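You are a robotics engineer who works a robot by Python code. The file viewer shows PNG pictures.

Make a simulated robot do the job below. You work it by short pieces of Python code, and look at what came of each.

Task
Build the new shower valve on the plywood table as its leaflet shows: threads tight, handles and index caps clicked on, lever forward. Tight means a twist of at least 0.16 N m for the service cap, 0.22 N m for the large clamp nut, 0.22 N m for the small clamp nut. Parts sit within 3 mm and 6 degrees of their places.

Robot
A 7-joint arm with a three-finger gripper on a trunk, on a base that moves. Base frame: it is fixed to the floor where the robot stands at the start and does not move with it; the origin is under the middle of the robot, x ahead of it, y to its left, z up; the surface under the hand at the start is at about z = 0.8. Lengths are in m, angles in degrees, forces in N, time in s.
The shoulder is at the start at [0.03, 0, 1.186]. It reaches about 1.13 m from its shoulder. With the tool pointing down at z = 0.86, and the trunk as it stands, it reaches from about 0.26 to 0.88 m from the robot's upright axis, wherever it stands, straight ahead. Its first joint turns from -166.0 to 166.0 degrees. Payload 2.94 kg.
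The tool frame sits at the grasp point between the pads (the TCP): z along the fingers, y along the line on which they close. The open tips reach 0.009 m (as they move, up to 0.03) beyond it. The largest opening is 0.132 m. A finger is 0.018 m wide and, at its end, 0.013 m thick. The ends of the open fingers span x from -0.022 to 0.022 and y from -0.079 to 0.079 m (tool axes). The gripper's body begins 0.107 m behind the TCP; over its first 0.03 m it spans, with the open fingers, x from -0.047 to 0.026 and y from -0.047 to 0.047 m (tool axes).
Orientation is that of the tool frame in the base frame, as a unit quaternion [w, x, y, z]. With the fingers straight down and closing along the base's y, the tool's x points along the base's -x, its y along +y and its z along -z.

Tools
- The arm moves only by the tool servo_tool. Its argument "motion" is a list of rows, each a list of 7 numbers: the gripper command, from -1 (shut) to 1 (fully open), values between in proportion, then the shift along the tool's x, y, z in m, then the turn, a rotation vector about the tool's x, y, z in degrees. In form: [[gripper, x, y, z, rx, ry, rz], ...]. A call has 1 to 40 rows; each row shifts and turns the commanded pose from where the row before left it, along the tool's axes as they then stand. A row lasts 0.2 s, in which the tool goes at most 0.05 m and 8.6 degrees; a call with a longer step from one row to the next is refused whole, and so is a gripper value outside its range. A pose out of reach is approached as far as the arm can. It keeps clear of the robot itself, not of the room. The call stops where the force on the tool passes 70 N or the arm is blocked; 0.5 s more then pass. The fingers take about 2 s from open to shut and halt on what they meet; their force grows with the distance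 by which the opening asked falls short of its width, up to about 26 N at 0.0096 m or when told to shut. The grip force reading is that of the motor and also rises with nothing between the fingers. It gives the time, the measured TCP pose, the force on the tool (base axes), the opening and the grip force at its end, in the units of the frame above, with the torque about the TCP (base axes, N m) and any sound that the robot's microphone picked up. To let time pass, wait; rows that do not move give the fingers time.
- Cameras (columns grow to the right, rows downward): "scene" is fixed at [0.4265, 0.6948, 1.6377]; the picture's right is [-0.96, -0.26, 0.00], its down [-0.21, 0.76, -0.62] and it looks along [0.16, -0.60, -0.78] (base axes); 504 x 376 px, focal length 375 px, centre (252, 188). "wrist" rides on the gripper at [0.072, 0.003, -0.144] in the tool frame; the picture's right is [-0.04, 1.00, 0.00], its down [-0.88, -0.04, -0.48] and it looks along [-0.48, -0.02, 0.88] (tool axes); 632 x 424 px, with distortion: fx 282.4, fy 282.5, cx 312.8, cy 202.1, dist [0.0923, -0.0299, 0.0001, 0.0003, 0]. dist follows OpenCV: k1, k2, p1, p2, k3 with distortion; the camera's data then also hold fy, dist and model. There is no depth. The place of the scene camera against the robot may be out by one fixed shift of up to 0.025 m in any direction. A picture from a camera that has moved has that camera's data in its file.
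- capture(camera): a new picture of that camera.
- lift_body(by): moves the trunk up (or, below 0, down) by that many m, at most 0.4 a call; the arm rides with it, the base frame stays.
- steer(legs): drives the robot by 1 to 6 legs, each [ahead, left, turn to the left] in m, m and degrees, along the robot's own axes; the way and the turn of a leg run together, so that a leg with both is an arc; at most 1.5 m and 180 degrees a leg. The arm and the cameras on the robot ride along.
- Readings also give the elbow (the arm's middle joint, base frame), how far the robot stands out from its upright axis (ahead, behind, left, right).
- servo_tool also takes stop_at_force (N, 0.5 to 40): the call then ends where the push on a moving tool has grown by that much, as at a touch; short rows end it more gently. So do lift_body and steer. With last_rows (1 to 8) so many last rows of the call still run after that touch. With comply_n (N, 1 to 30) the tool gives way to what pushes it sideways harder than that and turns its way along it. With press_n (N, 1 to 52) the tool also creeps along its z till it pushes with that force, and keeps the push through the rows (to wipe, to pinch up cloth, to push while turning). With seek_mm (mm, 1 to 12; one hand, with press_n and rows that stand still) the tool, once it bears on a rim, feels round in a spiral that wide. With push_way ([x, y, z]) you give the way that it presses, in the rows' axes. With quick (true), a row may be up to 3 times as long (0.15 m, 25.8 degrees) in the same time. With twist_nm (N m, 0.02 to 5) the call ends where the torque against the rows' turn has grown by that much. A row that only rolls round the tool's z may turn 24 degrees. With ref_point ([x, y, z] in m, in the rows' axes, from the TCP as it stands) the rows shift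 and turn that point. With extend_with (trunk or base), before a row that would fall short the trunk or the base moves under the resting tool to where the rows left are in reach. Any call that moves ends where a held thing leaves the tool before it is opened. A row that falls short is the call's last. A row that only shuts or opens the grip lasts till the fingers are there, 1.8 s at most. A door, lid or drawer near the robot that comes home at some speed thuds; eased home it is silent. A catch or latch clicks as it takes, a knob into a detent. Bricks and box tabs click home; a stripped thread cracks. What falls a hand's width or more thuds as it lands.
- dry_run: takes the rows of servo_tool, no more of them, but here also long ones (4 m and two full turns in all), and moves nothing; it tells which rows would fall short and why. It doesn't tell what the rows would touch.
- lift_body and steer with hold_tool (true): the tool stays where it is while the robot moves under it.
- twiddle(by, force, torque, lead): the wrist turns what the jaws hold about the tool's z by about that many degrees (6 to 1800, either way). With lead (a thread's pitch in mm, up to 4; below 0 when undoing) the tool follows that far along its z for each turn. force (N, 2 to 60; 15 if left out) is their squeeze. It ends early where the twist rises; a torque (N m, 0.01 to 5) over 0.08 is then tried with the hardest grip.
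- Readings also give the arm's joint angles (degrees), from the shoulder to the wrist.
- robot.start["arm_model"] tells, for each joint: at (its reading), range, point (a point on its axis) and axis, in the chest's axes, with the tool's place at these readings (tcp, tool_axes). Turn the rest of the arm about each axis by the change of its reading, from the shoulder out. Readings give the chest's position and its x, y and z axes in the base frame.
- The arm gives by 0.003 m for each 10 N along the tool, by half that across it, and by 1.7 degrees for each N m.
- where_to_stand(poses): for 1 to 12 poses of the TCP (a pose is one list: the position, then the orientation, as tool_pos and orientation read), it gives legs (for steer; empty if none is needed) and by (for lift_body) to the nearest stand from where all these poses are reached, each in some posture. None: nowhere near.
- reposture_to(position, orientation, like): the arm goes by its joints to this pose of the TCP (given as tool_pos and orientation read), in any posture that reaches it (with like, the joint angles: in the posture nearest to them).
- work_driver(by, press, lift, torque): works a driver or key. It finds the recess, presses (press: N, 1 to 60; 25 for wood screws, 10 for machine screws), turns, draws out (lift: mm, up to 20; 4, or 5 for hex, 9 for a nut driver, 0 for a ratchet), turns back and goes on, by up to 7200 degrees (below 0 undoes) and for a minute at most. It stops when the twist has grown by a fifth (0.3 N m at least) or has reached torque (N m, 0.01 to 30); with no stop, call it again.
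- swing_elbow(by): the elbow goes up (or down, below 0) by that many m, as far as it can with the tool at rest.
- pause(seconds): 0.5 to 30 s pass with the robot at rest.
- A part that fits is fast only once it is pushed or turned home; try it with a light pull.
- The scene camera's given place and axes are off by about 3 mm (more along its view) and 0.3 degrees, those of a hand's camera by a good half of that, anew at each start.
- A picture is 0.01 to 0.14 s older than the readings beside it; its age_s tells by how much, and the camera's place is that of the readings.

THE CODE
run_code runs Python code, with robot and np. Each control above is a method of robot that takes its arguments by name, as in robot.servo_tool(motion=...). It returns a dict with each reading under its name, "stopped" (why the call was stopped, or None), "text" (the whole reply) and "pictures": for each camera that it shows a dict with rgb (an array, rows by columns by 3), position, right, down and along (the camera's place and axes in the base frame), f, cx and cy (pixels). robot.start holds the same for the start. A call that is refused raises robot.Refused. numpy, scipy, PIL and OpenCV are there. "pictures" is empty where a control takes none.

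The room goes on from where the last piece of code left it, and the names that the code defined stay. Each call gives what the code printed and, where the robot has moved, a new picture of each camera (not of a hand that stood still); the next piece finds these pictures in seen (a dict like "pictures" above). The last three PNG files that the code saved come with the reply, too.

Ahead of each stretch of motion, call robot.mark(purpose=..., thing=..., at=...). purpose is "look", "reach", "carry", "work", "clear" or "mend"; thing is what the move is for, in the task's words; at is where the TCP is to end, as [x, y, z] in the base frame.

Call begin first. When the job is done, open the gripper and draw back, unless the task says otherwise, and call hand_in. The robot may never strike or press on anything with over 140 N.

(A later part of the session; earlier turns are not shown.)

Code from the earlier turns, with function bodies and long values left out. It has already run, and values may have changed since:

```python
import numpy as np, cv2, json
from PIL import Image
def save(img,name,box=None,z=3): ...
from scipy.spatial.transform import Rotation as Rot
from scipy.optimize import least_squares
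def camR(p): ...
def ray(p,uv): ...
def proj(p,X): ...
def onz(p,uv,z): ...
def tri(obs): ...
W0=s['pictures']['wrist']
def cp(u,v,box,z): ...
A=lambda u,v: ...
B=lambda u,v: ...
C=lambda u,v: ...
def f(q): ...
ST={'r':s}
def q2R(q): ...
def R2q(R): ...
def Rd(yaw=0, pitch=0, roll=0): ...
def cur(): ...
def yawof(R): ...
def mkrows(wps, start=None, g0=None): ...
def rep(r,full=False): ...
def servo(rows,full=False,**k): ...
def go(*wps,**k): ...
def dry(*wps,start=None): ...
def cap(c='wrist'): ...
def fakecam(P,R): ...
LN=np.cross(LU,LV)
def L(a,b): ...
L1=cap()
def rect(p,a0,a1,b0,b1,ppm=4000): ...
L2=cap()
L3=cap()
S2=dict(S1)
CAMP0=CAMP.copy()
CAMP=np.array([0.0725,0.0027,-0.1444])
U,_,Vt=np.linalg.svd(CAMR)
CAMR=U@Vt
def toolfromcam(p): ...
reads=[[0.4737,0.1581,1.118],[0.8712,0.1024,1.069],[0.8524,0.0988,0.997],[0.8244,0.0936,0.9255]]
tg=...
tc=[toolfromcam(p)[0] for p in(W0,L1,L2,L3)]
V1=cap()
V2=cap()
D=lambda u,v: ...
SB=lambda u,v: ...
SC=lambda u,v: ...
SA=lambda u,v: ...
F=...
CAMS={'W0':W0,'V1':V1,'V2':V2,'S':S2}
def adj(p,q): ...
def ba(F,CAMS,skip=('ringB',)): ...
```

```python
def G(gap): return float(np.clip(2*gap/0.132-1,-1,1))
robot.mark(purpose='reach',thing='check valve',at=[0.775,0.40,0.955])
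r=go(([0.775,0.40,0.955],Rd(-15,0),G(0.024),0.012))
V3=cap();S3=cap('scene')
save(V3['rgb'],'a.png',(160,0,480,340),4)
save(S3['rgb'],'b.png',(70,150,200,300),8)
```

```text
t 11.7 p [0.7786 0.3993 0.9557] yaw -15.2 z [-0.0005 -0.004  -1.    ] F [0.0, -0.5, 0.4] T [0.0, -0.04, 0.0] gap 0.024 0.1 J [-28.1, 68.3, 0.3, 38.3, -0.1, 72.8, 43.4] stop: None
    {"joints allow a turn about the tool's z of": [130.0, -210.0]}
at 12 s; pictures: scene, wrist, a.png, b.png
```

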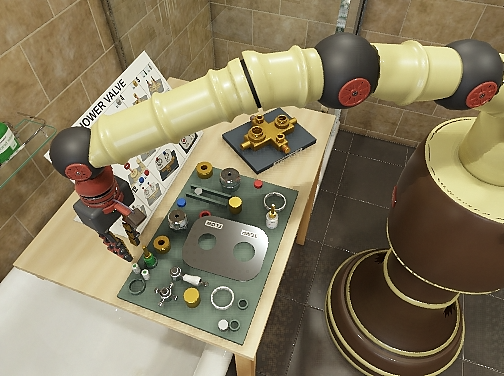

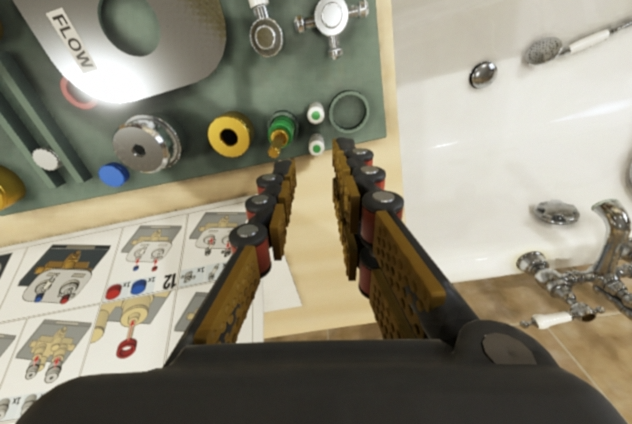

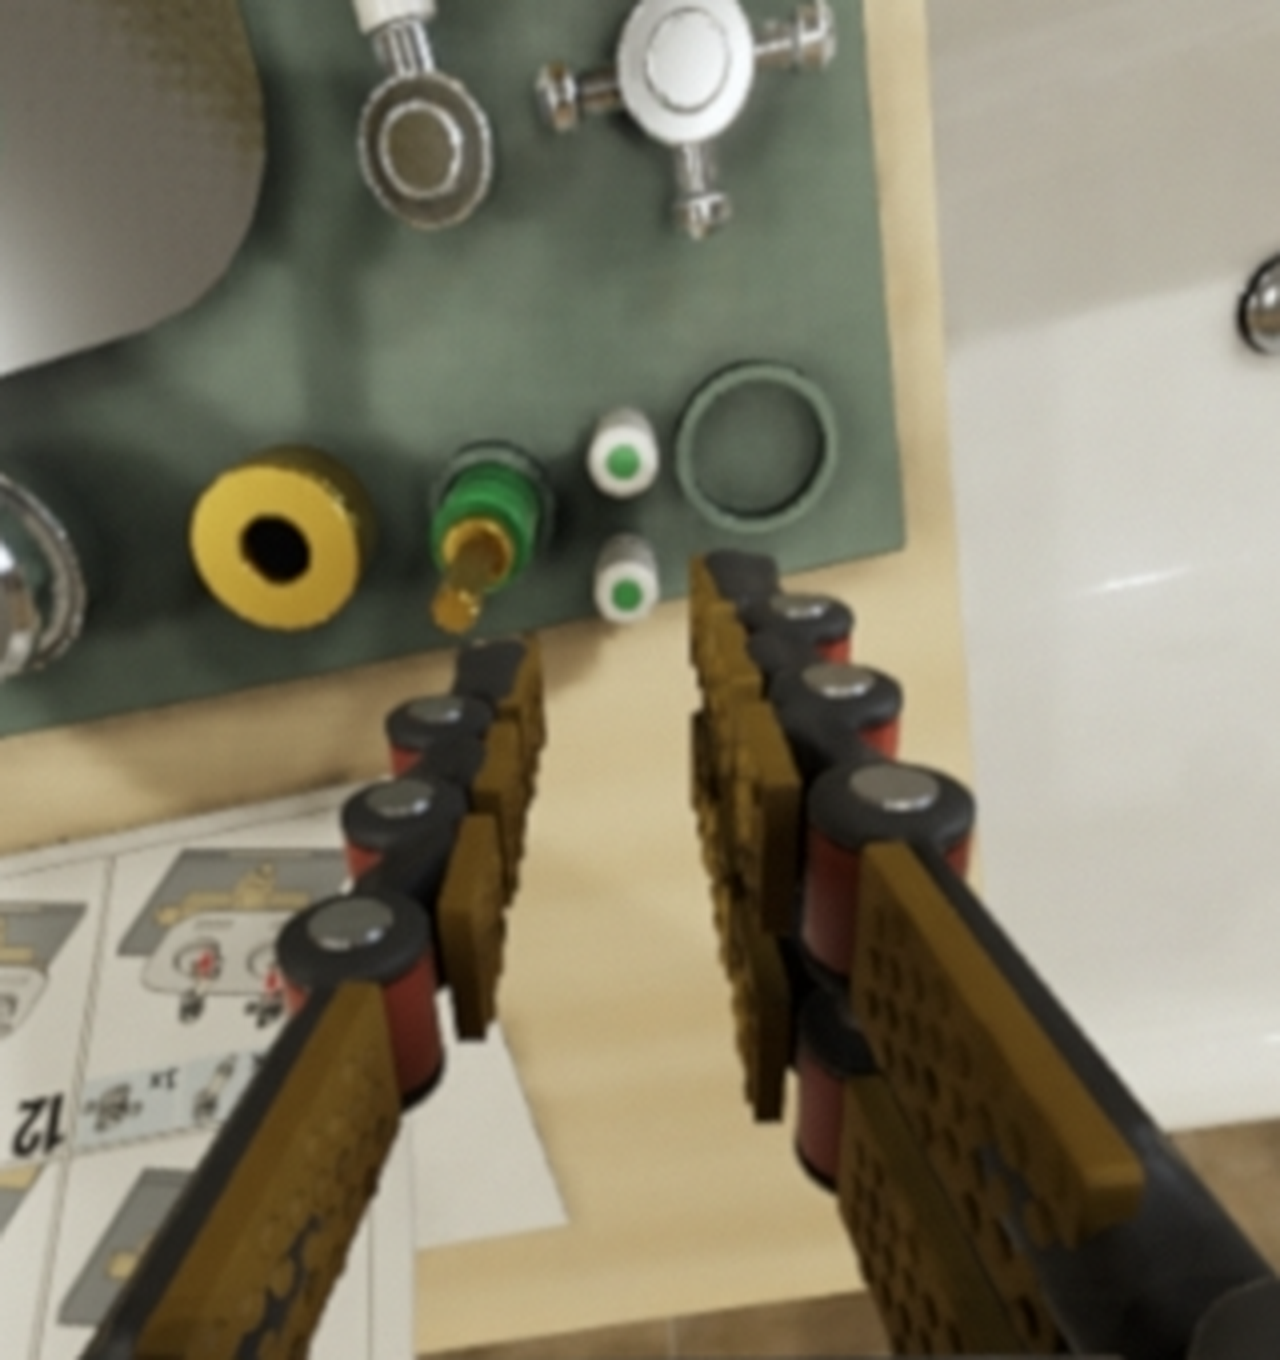

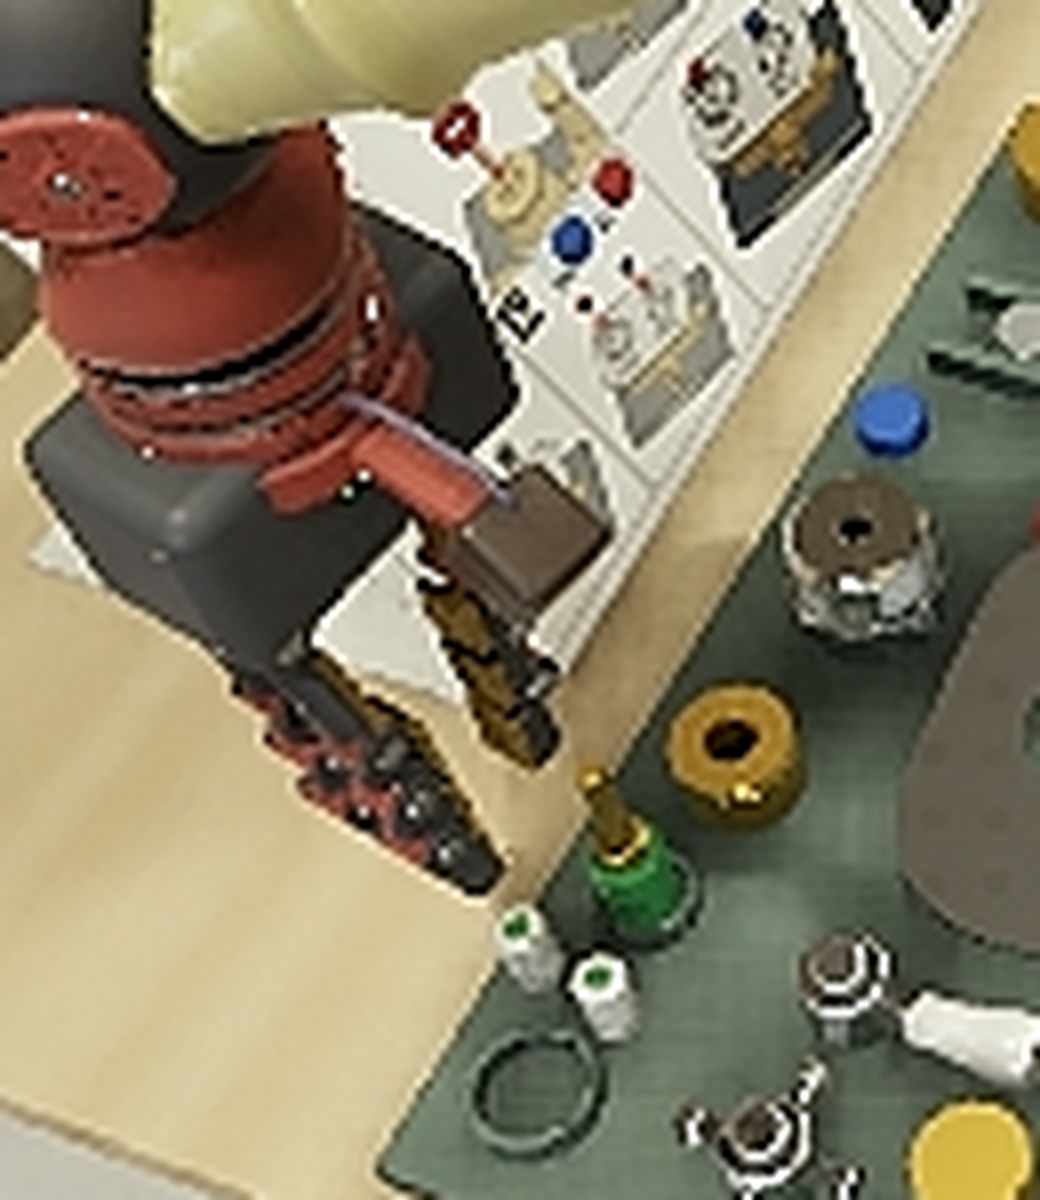

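```python
TC=fakecam([0,0,0],Rot.identity())
def onx(uv,x,p=None):
    p=p or TC;d=ray(p,uv);o=p['position'];return o+d*(x-o[0])/d[0]
def ony(uv,y,p=None):
    p=p or TC;d=ray(p,uv);o=p['position'];return o+d*(y-o[1])/d[1]
E=lambda u,v:cp(u,v,(160,0),4)
for n,uv,x in[('Rtip in',E(692,556),.022),('Rtip out',E(775,560),.022),('Rk1',E(797,604),.023),('Rk1o',E(852,620),.021),('Rk2',E(838,681),.023),('Rk2o',E(902,700),.021),('Rk3',E(895,788),.023),('Rk3o',E(975,812),.021),('Ltip in',E(538,638),.009),('Ltip out',E(458,648),.009),('Lk1',E(436,709),.01),('Lk1o',E(386,725),.008),('Lk2',E(398,797),.01),('Lk2o',E(341,815),.008),('Lk3',E(350,922),.01),('Lk3o',E(277,945),.008)]:
    print(n,(onx(uv,x)*1000).round(1))
print('open');
for n,uv,x in[('Rtip in',D(1218,408),.022),('Ltip in',D(557,493),.009),('Ltip in far',D(574,568),-.009),('Rk1',D(1366,449),.023),('Lk1',D(413,554),.01)]:
    print(n,(onx(uv,x)*1000).round(1))
F['cvA']['V3']=E(624,462);F['cvB']['V3']=E(627,594);F['nutS']['V3']=E(276,547);F['stemG']['V3']=E(455,612);F['lever']['V3']=E(420,148);F['cross']['V3']=E(686,58);F['matc']['V3']=E(904,547)
F['nest']={'V3':E(757,448),'V2':D(1052,531),'S':SB(272,615)}
CAMS['V3']=V3
F['base1'].pop('V1')
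PT,CS,CQ=ba(F,CAMS)
for uv in[E(589,462),E(659,462),E(594,594),E(660,594)]: print(onz(CS['V3'],uv,.84))
for uv in[E(434,535),E(536,535)]: print(onz(CS['V3'],uv,.85))
for uv in[E(676,448),E(838,448)]: print(onz(CS['V3'],uv,.82))
```

```text
Rtip in [22.  13.4 32.2]
Rtip out [22.  25.9 27.8]
Rk1 [23.  25.7  3.4]
Rk1o [21.  32.8  1.7]
Rk2 [ 23.   26.3 -24.2]
Rk2o [ 21.   33.3 -25.8]
Rk3 [ 23.   26.9 -50.7]
Rk3o [ 21.   34.  -52.3]
Ltip in [  9.  -12.1  33.9]
Ltip out [  9.  -25.   30.7]
Lk1 [ 10.  -24.8   3.4]
Lk1o [  8.  -32.1   3. ]
Lk2 [ 10.  -25.8 -23.3]
Lk2o [  8.  -32.9 -23.5]
Lk3 [ 10.  -26.1 -50. ]
Lk3o [  8.  -33.6 -50.5]
open
Rtip in [22.  67.5  8.5]
Ltip in [  9.  -67.1  11.4]
Ltip in far [ -9.  -67.7  11.6]
Rk1 [ 23.   80.  -19.5]
Lk1 [ 10.  -81.8 -17. ]
W0 [-0.03  0.2   0.85  0.05 -0.11  0.07]
V1 [ 0.1  -0.05 -0.41  0.13 -0.05 -0.09]
V2 [ 0.69  0.18  0.26  0.04 -0.12  0.06]
S [-6.23 20.15 -3.08  0.03  0.04 -0.36]
V3 [-0.77 -0.42 -0.58 -0.12  0.11  0.09]
red [0.5746 0.0687 0.8209] [0.19, 0.32, 0.04]
blue [0.7581 0.1852 0.8233] [0.29, 0.27, 0.11]
capA [0.6124 0.164  0.8438] [0.57, 0.6, 0.78, 0.08]
capB [0.6337 0.4323 0.8433] [0.59, 0.7, 0.19]
nutL [0.7344 0.0649 0.8355] [0.06, 0.38, 0.12, 0.19]
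nutS [0.7534 0.3231 0.8367] [0.21, 0.2, 0.18, 0.49]
slL [0.651  0.0873 0.8581] [0.7, 0.69, 1.16, 0.11]
slS [0.7382 0.2534 0.859 ] [0.24, 0.23, 0.28, 0.13]
strA [0.725  0.1423 0.8263] [0.19, 0.21, 0.32, 0.08]
strB [0.5494 0.4707 0.8268] [0.13, 0.07]
cvA [0.7584 0.4063 0.8395] [0.37, 0.23, 0.22, 0.4]
cvB [0.7871 0.3981 0.8395] [0.26, 0.45, 0.05, 0.13]
holeF [0.6505 0.2844 0.8218] [0.2, 0.26, 0.33, 0.13]
holeT [0.5545 0.2862 0.8181] [0.02, 0.03]
lever [0.6909 0.3866 0.8446] [0.5, 0.62, 0.6, 0.35]
cross [0.693  0.4387 0.8457] [0.28, 0.5, 0.44, 0.55]
stemG [0.7637 0.3711 0.8935] [0.26, 0.36, 0.16, 0.63]
stemW [0.5091 0.184  0.8937] [0.4, 0.19]
base1 [0.5872 0.0256 0.8144] [0.72, 0.46]
base2 [ 0.7333 -0.0957  0.8165] [0.57, 0.35, 0.23]
base3 [ 0.4444 -0.1551  0.8136] [1.25, 0.51]
base4 [ 0.588  -0.271   0.8171] [0.01, 0.04]
portL [ 0.619  -0.0879  0.8686] [0.15, 0.08]
portS [ 0.559  -0.1663  0.8637] [0.14, 0.06]
portF [ 0.5487 -0.0938  0.8561] [0.32, 0.19]
portB [ 0.6292 -0.1596  0.8569] [0.25, 0.21, 0.09]
matc [0.8045 0.4665 0.813 ] [0.4, 0.08, 0.42]
mat1 [0.4603 0.0603 0.8128] [0.18, 0.07]
ringA [0.5156 0.1169 0.8188] [0.28, 0.19]
ringB [0.5736 0.4108 0.8122] [3.59, 1.26]
nest [0.7681 0.4365 0.8203] [0.29, 0.41, 0.32]
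[0.7556 0.399  0.84  ]
[0.7603 0.4139 0.84  ]
[0.7846 0.3908 0.84  ]
[0.7892 0.4057 0.84  ]
[0.7584 0.3623 0.85  ]
[0.765  0.3838 0.85  ]
[0.7626 0.4181 0.82  ]
[0.7744 0.4546 0.82  ]
at 12 s; pictures: none, as the robot has not moved
```

```python
def boxd(p,x0,x1,y0,y1):
    dx=max(x0-p[0],0,p[0]-x1);dy=max(y0-p[1],0,p[1]-y1);return np.hypot(dx,dy)
def clear(c,yaw,gap,tipz,obs,xo=0):
    # obs: (x,y,r,top). returns min clearance (mm), who
    R=Rd(yaw).as_matrix();best=(99,None)
    for n,(x,y,rad,top) in obs.items():
        if top<tipz-0.0005: continue
        d=np.array([x-c[0],y-c[1],0]);p=(R.T@d)[:2]*1000;p[0]+=xo
        h=(top-tipz)*1000;th=13 if h<17 else (13+7.5*min(1,(h-17)/6))
        g=gap*500
        v=min(boxd(p,-9,9,-g-th,-g),boxd(p,-22,22,g,g+th))-rad*1000
        if v<best[0]: best=(round(v,1),n)
    return best
cg=(0.7632,0.3715)
OB={'cvA':(0.7584,0.4063,.0073,.8395),'cvB':(0.7871,0.3981,.0073,.8395),'cgb':cg+(.011,.851),'cgc':cg+(.007,.866),'cgs':cg+(.004,.894),'nutS':(0.7534,0.3231,.0195,.837),'nest':(.7681,.4365,.019,.8205),'lever':(.691,.3866,.013,.845),'cross':(.693,.4387,.028,.845)}
for t in('cvA','cvB'):
    o={k:v for k,v in OB.items() if k!=t}
    print(t,[(y,clear(OB[t],y,.020,.8295,o)) for y in range(-180,180,5) if clear(OB[t],y,.020,.8295,o)[0]>-0.5])
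for t,u in(('cvA','cvB'),('cvB','cvA')):
    o={k:v for k,v in OB.items() if k not in(t,u)}
    print(t,'second',[(y,clear(OB[t],y,.020,.8295,o)[0]) for y in range(-180,180,10) if clear(OB[t],y,.020,.8295,o)[0]>1])
```

```text
cvA [(-30, (np.float64(0.2), 'cvB')), (105, (np.float64(-0.4), 'cvB')), (110, (np.float64(1.3), 'cvB')), (115, (np.float64(0.6), 'cgb'))]
cvB [(-155, (np.float64(-0.1), 'cgb')), (-150, (np.float64(1.0), 'cgb')), (-145, (np.float64(2.0), 'cgb')), (-140, (np.float64(0.6), 'cvA')), (-75, (np.float64(-0.4), 'cgb')), (-5, (np.float64(1.2), 'cvA')), (0, (np.float64(-0.4), 'cvA'))]
cvA second [(-90, np.float64(2.8)), (-80, np.float64(6.3)), (-70, np.float64(10.3)), (-60, np.float64(12.5)), (-50, np.float64(9.7)), (-40, np.float64(6.0)), (-30, np.float64(1.6)), (50, np.float64(3.6)), (60, np.float64(7.7)), (70, np.float64(11.1)), (80, np.float64(12.7)), (90, np.float64(8.6)), (100, np.float64(4.7)), (110, np.float64(1.6))]
cvB second [(-140, np.float64(3.3)), (-130, np.float64(6.7)), (-120, np.float64(10.7)), (-110, np.float64(13.2)), (-100, np.float64(10.3)), (-90, np.float64(6.6)), (-80, np.float64(2.0)), (0, np.float64(3.9)), (10, np.float64(8.2)), (20, np.float64(11.6)), (30, np.float64(13.3)), (40, np.float64(9.1)), (50, np.float64(5.3)), (60, np.float64(2.2))]
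at 12 s; pictures: none, as the robot has not moved
```

```python
CAMP=np.array([0.0725,0.0022,-0.1444])   # y corrected by the finger symmetry
TC=fakecam([0,0,0],Rot.identity())
TIP=0.030
def blob(p,uv,fn,rad=8):
    im=p['rgb'].astype(float);u,v=int(round(uv[0])),int(round(uv[1]))
    sub=im[max(v-rad,0):v+rad+1,max(u-rad,0):u+rad+1];w=fn(sub);w=np.clip(w-0.5*w.max(),0,None)
    vv,uu=np.mgrid[max(v-rad,0):v+rad+1,max(u-rad,0):u+rad+1]
    m=np.hypot(uu-uv[0],vv-uv[1])<=rad;w=w*m
    return np.array([(w*uu).sum(),(w*vv).sum()])/w.sum()
green=lambda s:s[...,1]-(s[...,0]+s[...,2])/2
def circ(c,r,z=None,n=72):
    a=np.linspace(0,2*np.pi,n,endpoint=False);c=np.array(c,float);z=c[2] if z is None else z
    return np.stack([c[0]+r*np.cos(a),c[1]+r*np.sin(a),np.full(n,z)],1)
def view(p,name,box,z,pts=(),gamma=1.0):
    a=p['rgb']
    if gamma!=1: a=(255*(a/255.)**gamma).astype(np.uint8)
    im=Image.fromarray(a).crop(box);im=np.array(im.resize((int(im.width*z),int(im.height*z)),Image.BICUBIC))
    cols=[(255,0,255),(0,255,255),(255,255,0),(255,60,0),(0,255,0),(80,80,255)]
    for i,P in enumerate(pts):
        for u,v in proj(p,P):
            cv2.circle(im,(int(round((u-box[0]+.5)*z-.5)),int(round((v-box[1]+.5)*z-.5))),1,cols[i%6],-1)
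    Image.fromarray(im).save(name)
def gof(p,*wps,**k): return servo(mkrows(wps,start=toolfromcam(p)),**k)
X=onz(V3,blob(V3,E(627,594),green,6),.8395);print(X,toolfromcam(V3)[0])
robot.mark(purpose='reach',thing='check valve',at=[0.788,0.398,0.8595])
r=gof(V3,([X[0]+.0015,X[1],.915],Rd(-5),G(.021),.02),([X[0]+.0015,X[1],.884],None,None,.015))
V4=cap()
T,R=toolfromcam(V4)
for n in('cvA','cvB'):
    uv=blob(V4,proj(V4,PT[n])[0],green,8);X=onz(V4,uv,.8395);print(n,uv,X,R.inv().apply(X-T)*1000,tri([(V4,uv),(CS['V3'],F[n]['V3']),(CS['V2'],F[n]['V2']),(CS['S'],F[n]['S'])]))
view(V4,'a.png',(230,60,400,230),7,[circ(X,.0073)])
```

```text
[0.7886 0.3988 0.8395] [0.7776 0.4    0.9563]
t 13.5 p [0.7933 0.3996 0.8831] yaw -5.2 z [-0.0016  0.0081 -1.    ] F [-0.5, 0.2, -0.2] T [0.03, 0.01, 0.02] gap 0.0206 0.1 J [-27.5, 77.2, -0.5, 31.2, 0.5, 71.5, 32.5] stop: None
    {"joints allow a turn about the tool's z of": [140.0, -200.0]}
cvA [316.6321 116.5197] [0.758  0.4073 0.8395] [33.6781  3.3557 43.0271] (array([0.7581, 0.4066, 0.8394]), [1.14, 0.16, 0.57, 0.07])
cvB [309.9684 160.1957] [0.7865 0.399  0.8395] [ 4.5488 -2.3888 42.8598] (array([0.7867, 0.3984, 0.8404]), [1.25, 0.12, 0.59, 0.03])
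at 13 s; pictures: scene, wrist, a.png
```

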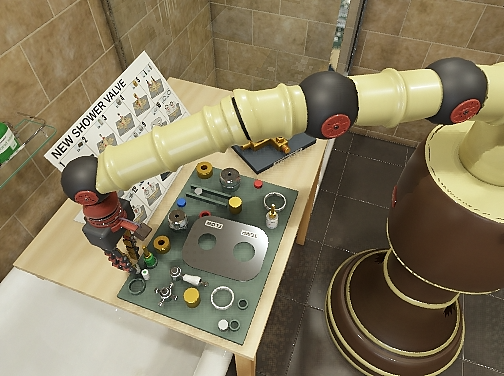

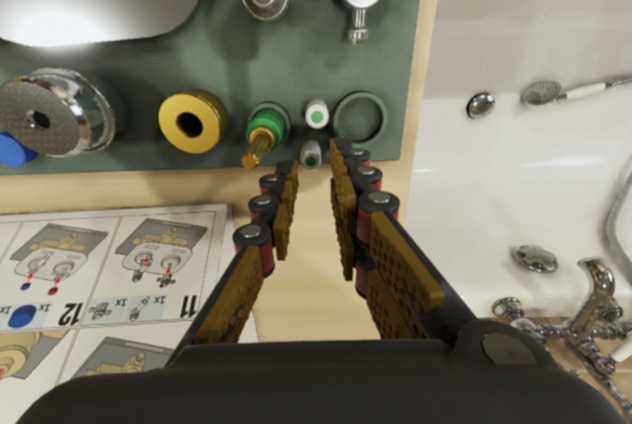

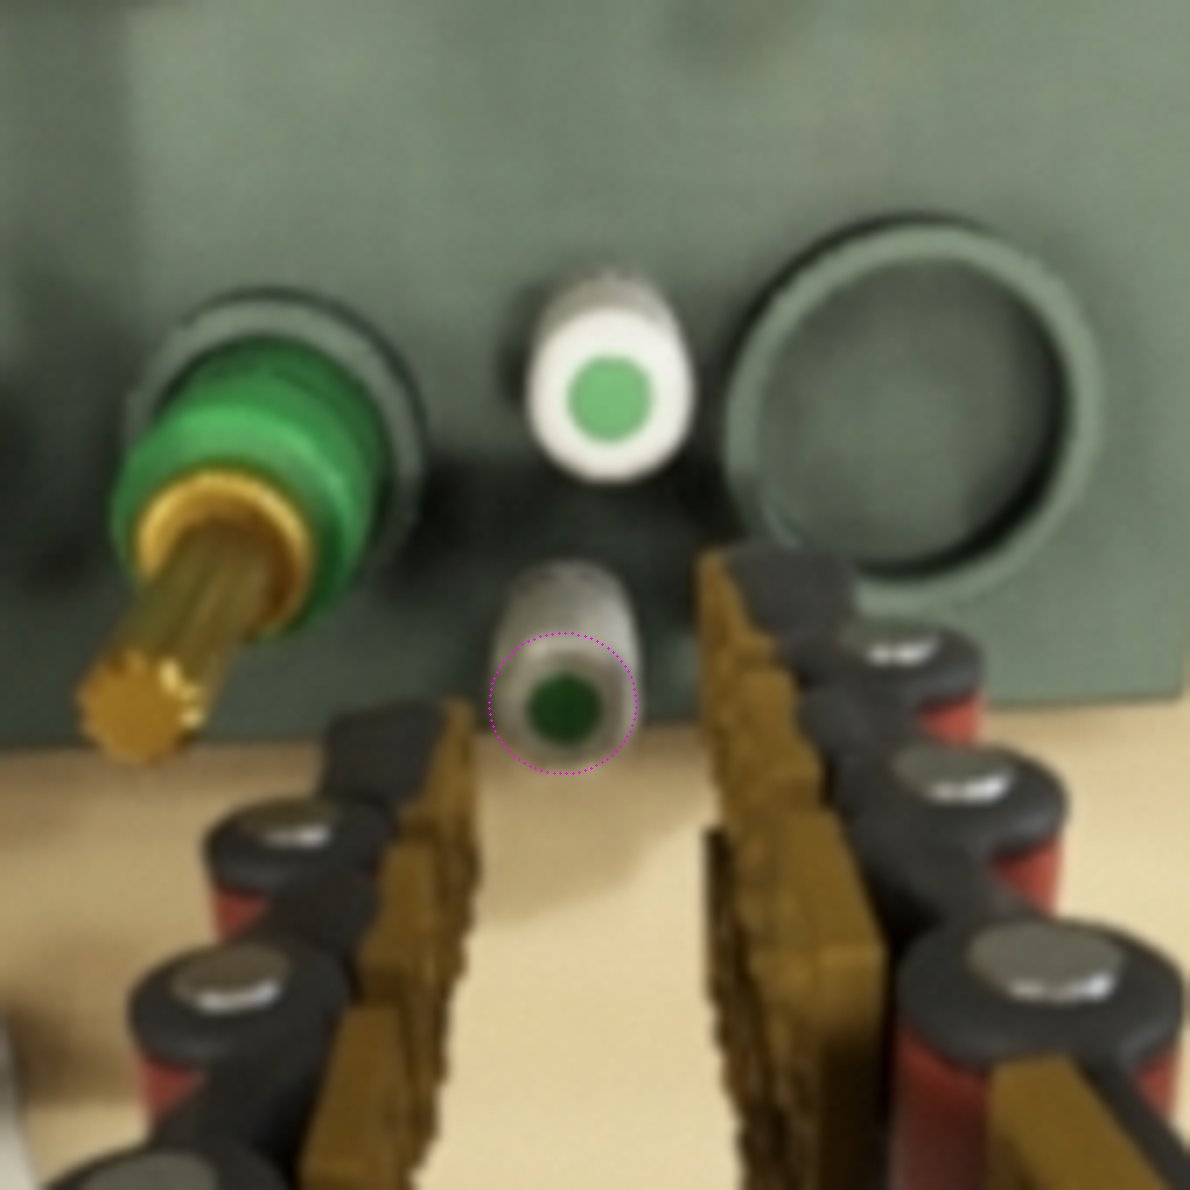

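```python
def trow(dx=0,dy=0,dz=0,rz=0,g=None,n=1,rx=0,ry=0):
    g=ST['g'] if g is None else g
    return [[g,dx/1000/n,dy/1000/n,dz/1000/n,rx/n,ry/n,rz/n] for i in range(n)]
r=servo(trow(3.0,-2.4,8,n=2))
V5=cap()
T,R=toolfromcam(V5);print(T)
for n in('cvA','cvB'):
    uv=blob(V5,proj(V5,PT[n])[0],green,7);X=onz(V5,uv,.8395);print(n,uv,X,R.inv().apply(X-T)*1000)
view(V5,'a.png',(230,60,400,230),6,[circ(X,.007)])
```

```text
t 14.9 p [0.7864 0.3966 0.8758] yaw -5.2 z [-0.0016  0.0081 -1.    ] F [-0.2, 0.1, 0.1] T [0.0, -0.02, -0.03] gap 0.0206 0.0 J [-27.5, 75.0, 1.3, 34.1, 0.5, 69.0, 32.5] stop: None
    {"joints allow a turn about the tool's z of": [140.0, -200.0]}
[0.7854 0.3981 0.8757]
cvA [322.9906 127.9386] [0.7582 0.4077 0.8395] [27.9215  7.0908 36.2737]
cvB [316.214 171.905] [0.7872 0.3997 0.8395] [-1.6659  1.6553 36.2336]
at 15 s; pictures: scene, wrist, a.png
```

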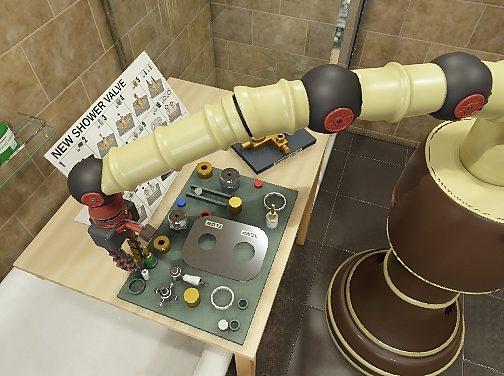

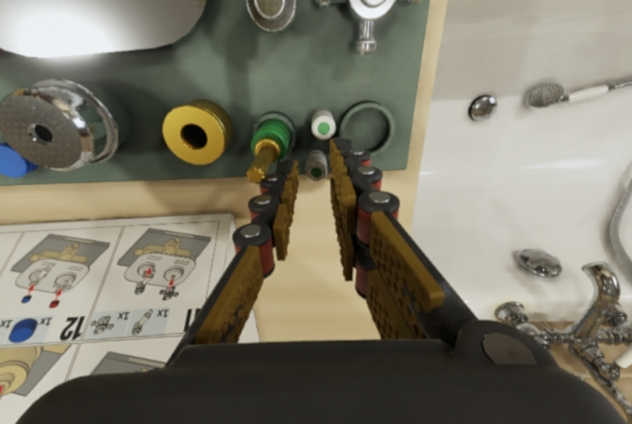

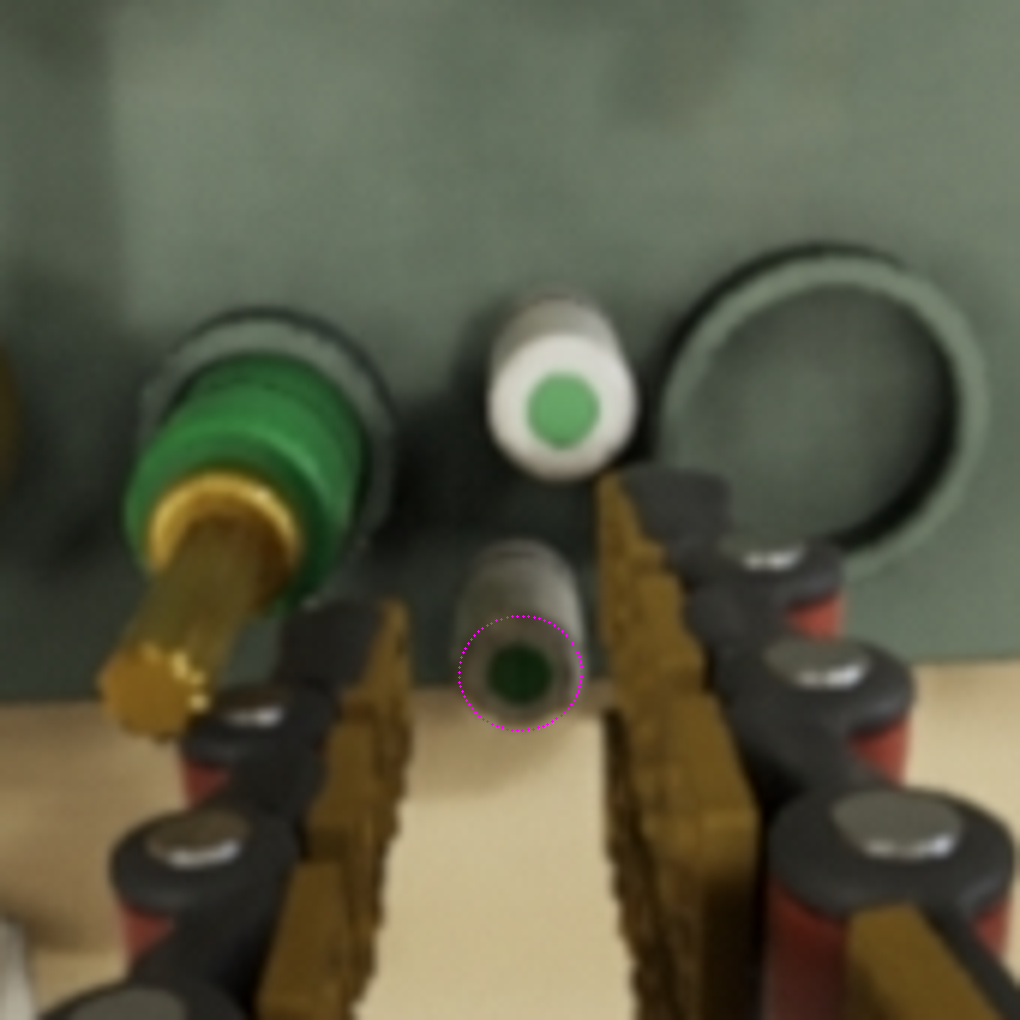

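```python
LOG=[]
def meas_cv(p,names=('cvA','cvB')):
    T,R=toolfromcam(p);print('T',T)
    for n in names:
        uv=blob(p,proj(p,PT[n])[0],green,7);X=onz(p,uv,.8395);print(n,uv,X,R.inv().apply(X-T)*1000)
r=servo(trow(-2.0,1.0,3,n=2))
V6=cap();meas_cv(V6)
r=rep(robot.pause(seconds=0.6));V6b=cap();meas_cv(V6b)
```

```text
t 15.8 p [0.7872 0.3968 0.8729] yaw -5.2 z [-0.0016  0.0081 -1.    ] F [0.1, 0.5, -0.7] T [-0.03, 0.04, 0.0] gap 0.0206 0.0 J [-27.5, 75.9, 0.8, 33.1, 0.5, 69.5, 32.5] stop: None
    {"joints allow a turn about the tool's z of": [140.0, -200.0]}
T [0.7882 0.3984 0.874 ]
cvA [321.6133 125.5022] [0.759  0.4074 0.8395] [29.8989  6.2094 34.5013]
cvB [314.7738 170.7795] [0.7883 0.3993 0.8395] [-0.0697  0.7018 34.4554]
t 16.4 p [0.7876 0.3972 0.8736] yaw -5.2 z [-0.0016  0.0081 -1.    ] F [0.5, -0.1, -0.3] T [0.01, 0.02, 0.02] gap 0.0206 0.1 J [-27.5, 75.8, 1.0, 33.3, 0.5, 69.4, 32.5] stop: None
    {'mean force': [0.05, 0.2, -0.23]}
T [0.7874 0.3982 0.8732]
cvA [322.085  126.9704] [0.7588 0.4073 0.8395] [29.148   6.4734 33.8029]
cvB [315.0608 172.1818] [0.7882 0.3991 0.8395] [-0.7904  0.8729 33.6935]
at 16 s; pictures: scene, wrist
```

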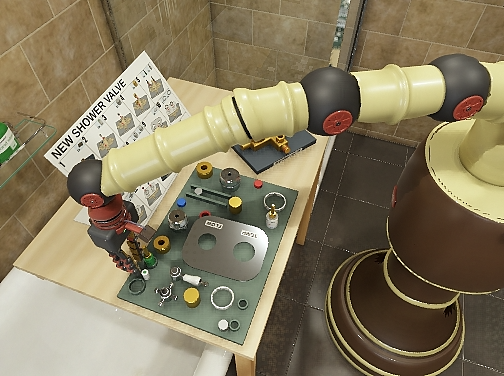

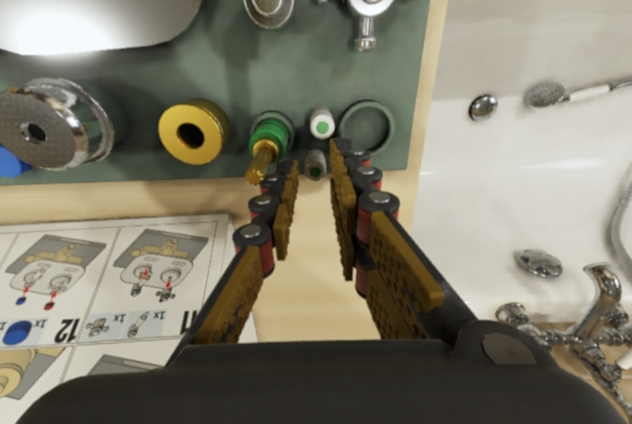

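```python
r=servo(trow(-1.0,0.3,14,n=3),stop_at_force=4)
V7=cap();meas_cv(V7)
if not r['stopped']:
    r=servo(trow(g=G(.006))+trow(g=G(.006)))
    V8=cap();meas_cv(V8)
    view(V8,'a.png',(230,80,400,250),6)
```

```text
t 17.4 p [0.7883 0.399  0.858 ] yaw -5.2 z [-0.0016  0.0081 -1.    ] F [-0.3, 0.3, -0.6] T [0.01, -0.03, 0.0] gap 0.0206 0.0 J [-27.5, 77.6, 0.7, 31.9, 0.5, 69.2, 32.5] stop: None
    {"joints allow a turn about the tool's z of": [140.0, -200.0]}
T [0.7882 0.399  0.8586]
cvA [321.1334 131.563 ] [0.7587 0.4073 0.8395] [30.1435  5.4915 19.1423]
cvB [314.1485 179.6976] [0.788  0.3993 0.8395] [ 0.1841  0.1906 19.0614]
t 18.6 p [0.7896 0.3985 0.8591] yaw -5.2 z [-0.0037  0.0062 -1.    ] F [-0.6, -0.2, 0.5] T [-0.01, 0.01, -0.02] gap 0.0144 19.1 J [-27.5, 78.1, 0.4, 31.4, 0.5, 69.7, 32.5] stop: None
    {'mean force': [-0.23, -0.08, 0.25], "joints allow a turn about the tool's z of": [140.0, -200.0]}
T [0.788  0.4    0.8587]
cvA [319.4785 130.5445] [0.7577 0.4074 0.8395] [30.6936  4.554  19.3801]
cvB [313.8151 179.6415] [0.7877 0.4001 0.8395] [ 0.1627 -0.0262 19.1776]
at 19 s; pictures: scene, wrist, a.png
```

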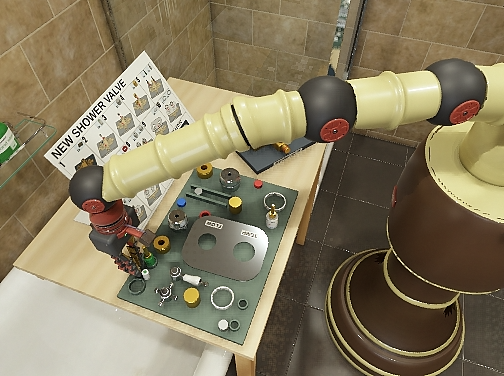

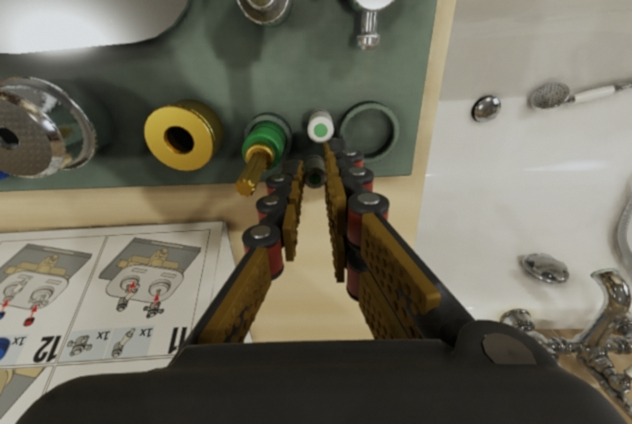

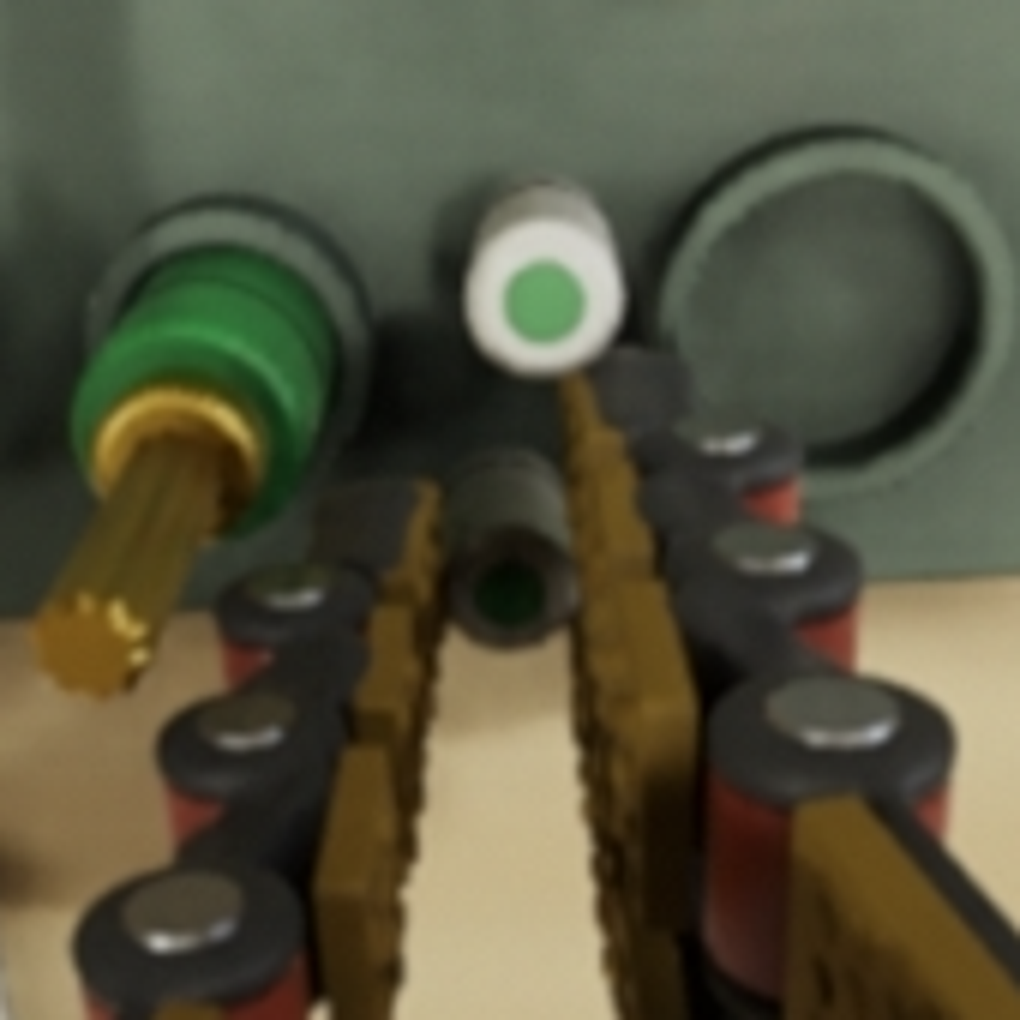

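```python
robot.mark(purpose='carry',thing='check valve',at=[0.629,-0.16,0.905])
p,R=cur()
r=go((p+[.002,0,.03],None,None,.015),(p+[0,0,.085],None,None,.03),([.76,.36,.975],Rd(-6),None,.04),([.67,-.04,.975],Rd(-12),None,.048))
r=rep(robot.pause(seconds=0.5))
V9=cap()
r=go(([.645,-.15,.945],Rd(-15),None,.03),(None,None,None),(None,None,None))
V10=cap()
save(V9['rgb'],'a.png',(0,0,400,240),4)
save(V10['rgb'],'b.png',(140,0,500,240),4.5)
```

```text
t 23.0 p [ 0.6684 -0.0407  0.9755] yaw -11.6 z [ 0.0016 -0.0042 -1.    ] F [0.1, 0.2, -0.3] T [-0.03, -0.02, 0.0] gap 0.0142 18.9 J [3.7, 28.3, 20.5, 84.3, -0.2, 46.5, 8.1] stop: None
    {"joints allow a turn about the tool's z of": [160.0, -180.0]}
t 23.5 p [ 0.6682 -0.0408  0.9759] yaw -11.6 z [ 0.0018 -0.0022 -1.    ] F [-0.5, 0.4, 0.1] T [0.05, 0.0, 0.01] gap 0.0142 18.8 J [3.7, 28.2, 20.5, 84.3, -0.2, 46.4, 8.0] stop: None
    {'mean force': [0.35, -0.16, -0.19]}
t 25.1 p [ 0.6437 -0.1493  0.9435] yaw -15.2 z [-0.0003 -0.002  -1.    ] F [0.6, -0.5, -0.3] T [-0.02, 0.05, -0.02] gap 0.0142 19.0 J [13.8, 30.6, 19.4, 87.0, -0.1, 42.7, 1.5] stop: None
    {'mean force': [-0.13, -0.34, -0.29], "joints allow a turn about the tool's z of": [170.0, -170.0]}
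at 25 s; pictures: scene, wrist, a.png, b.png
```

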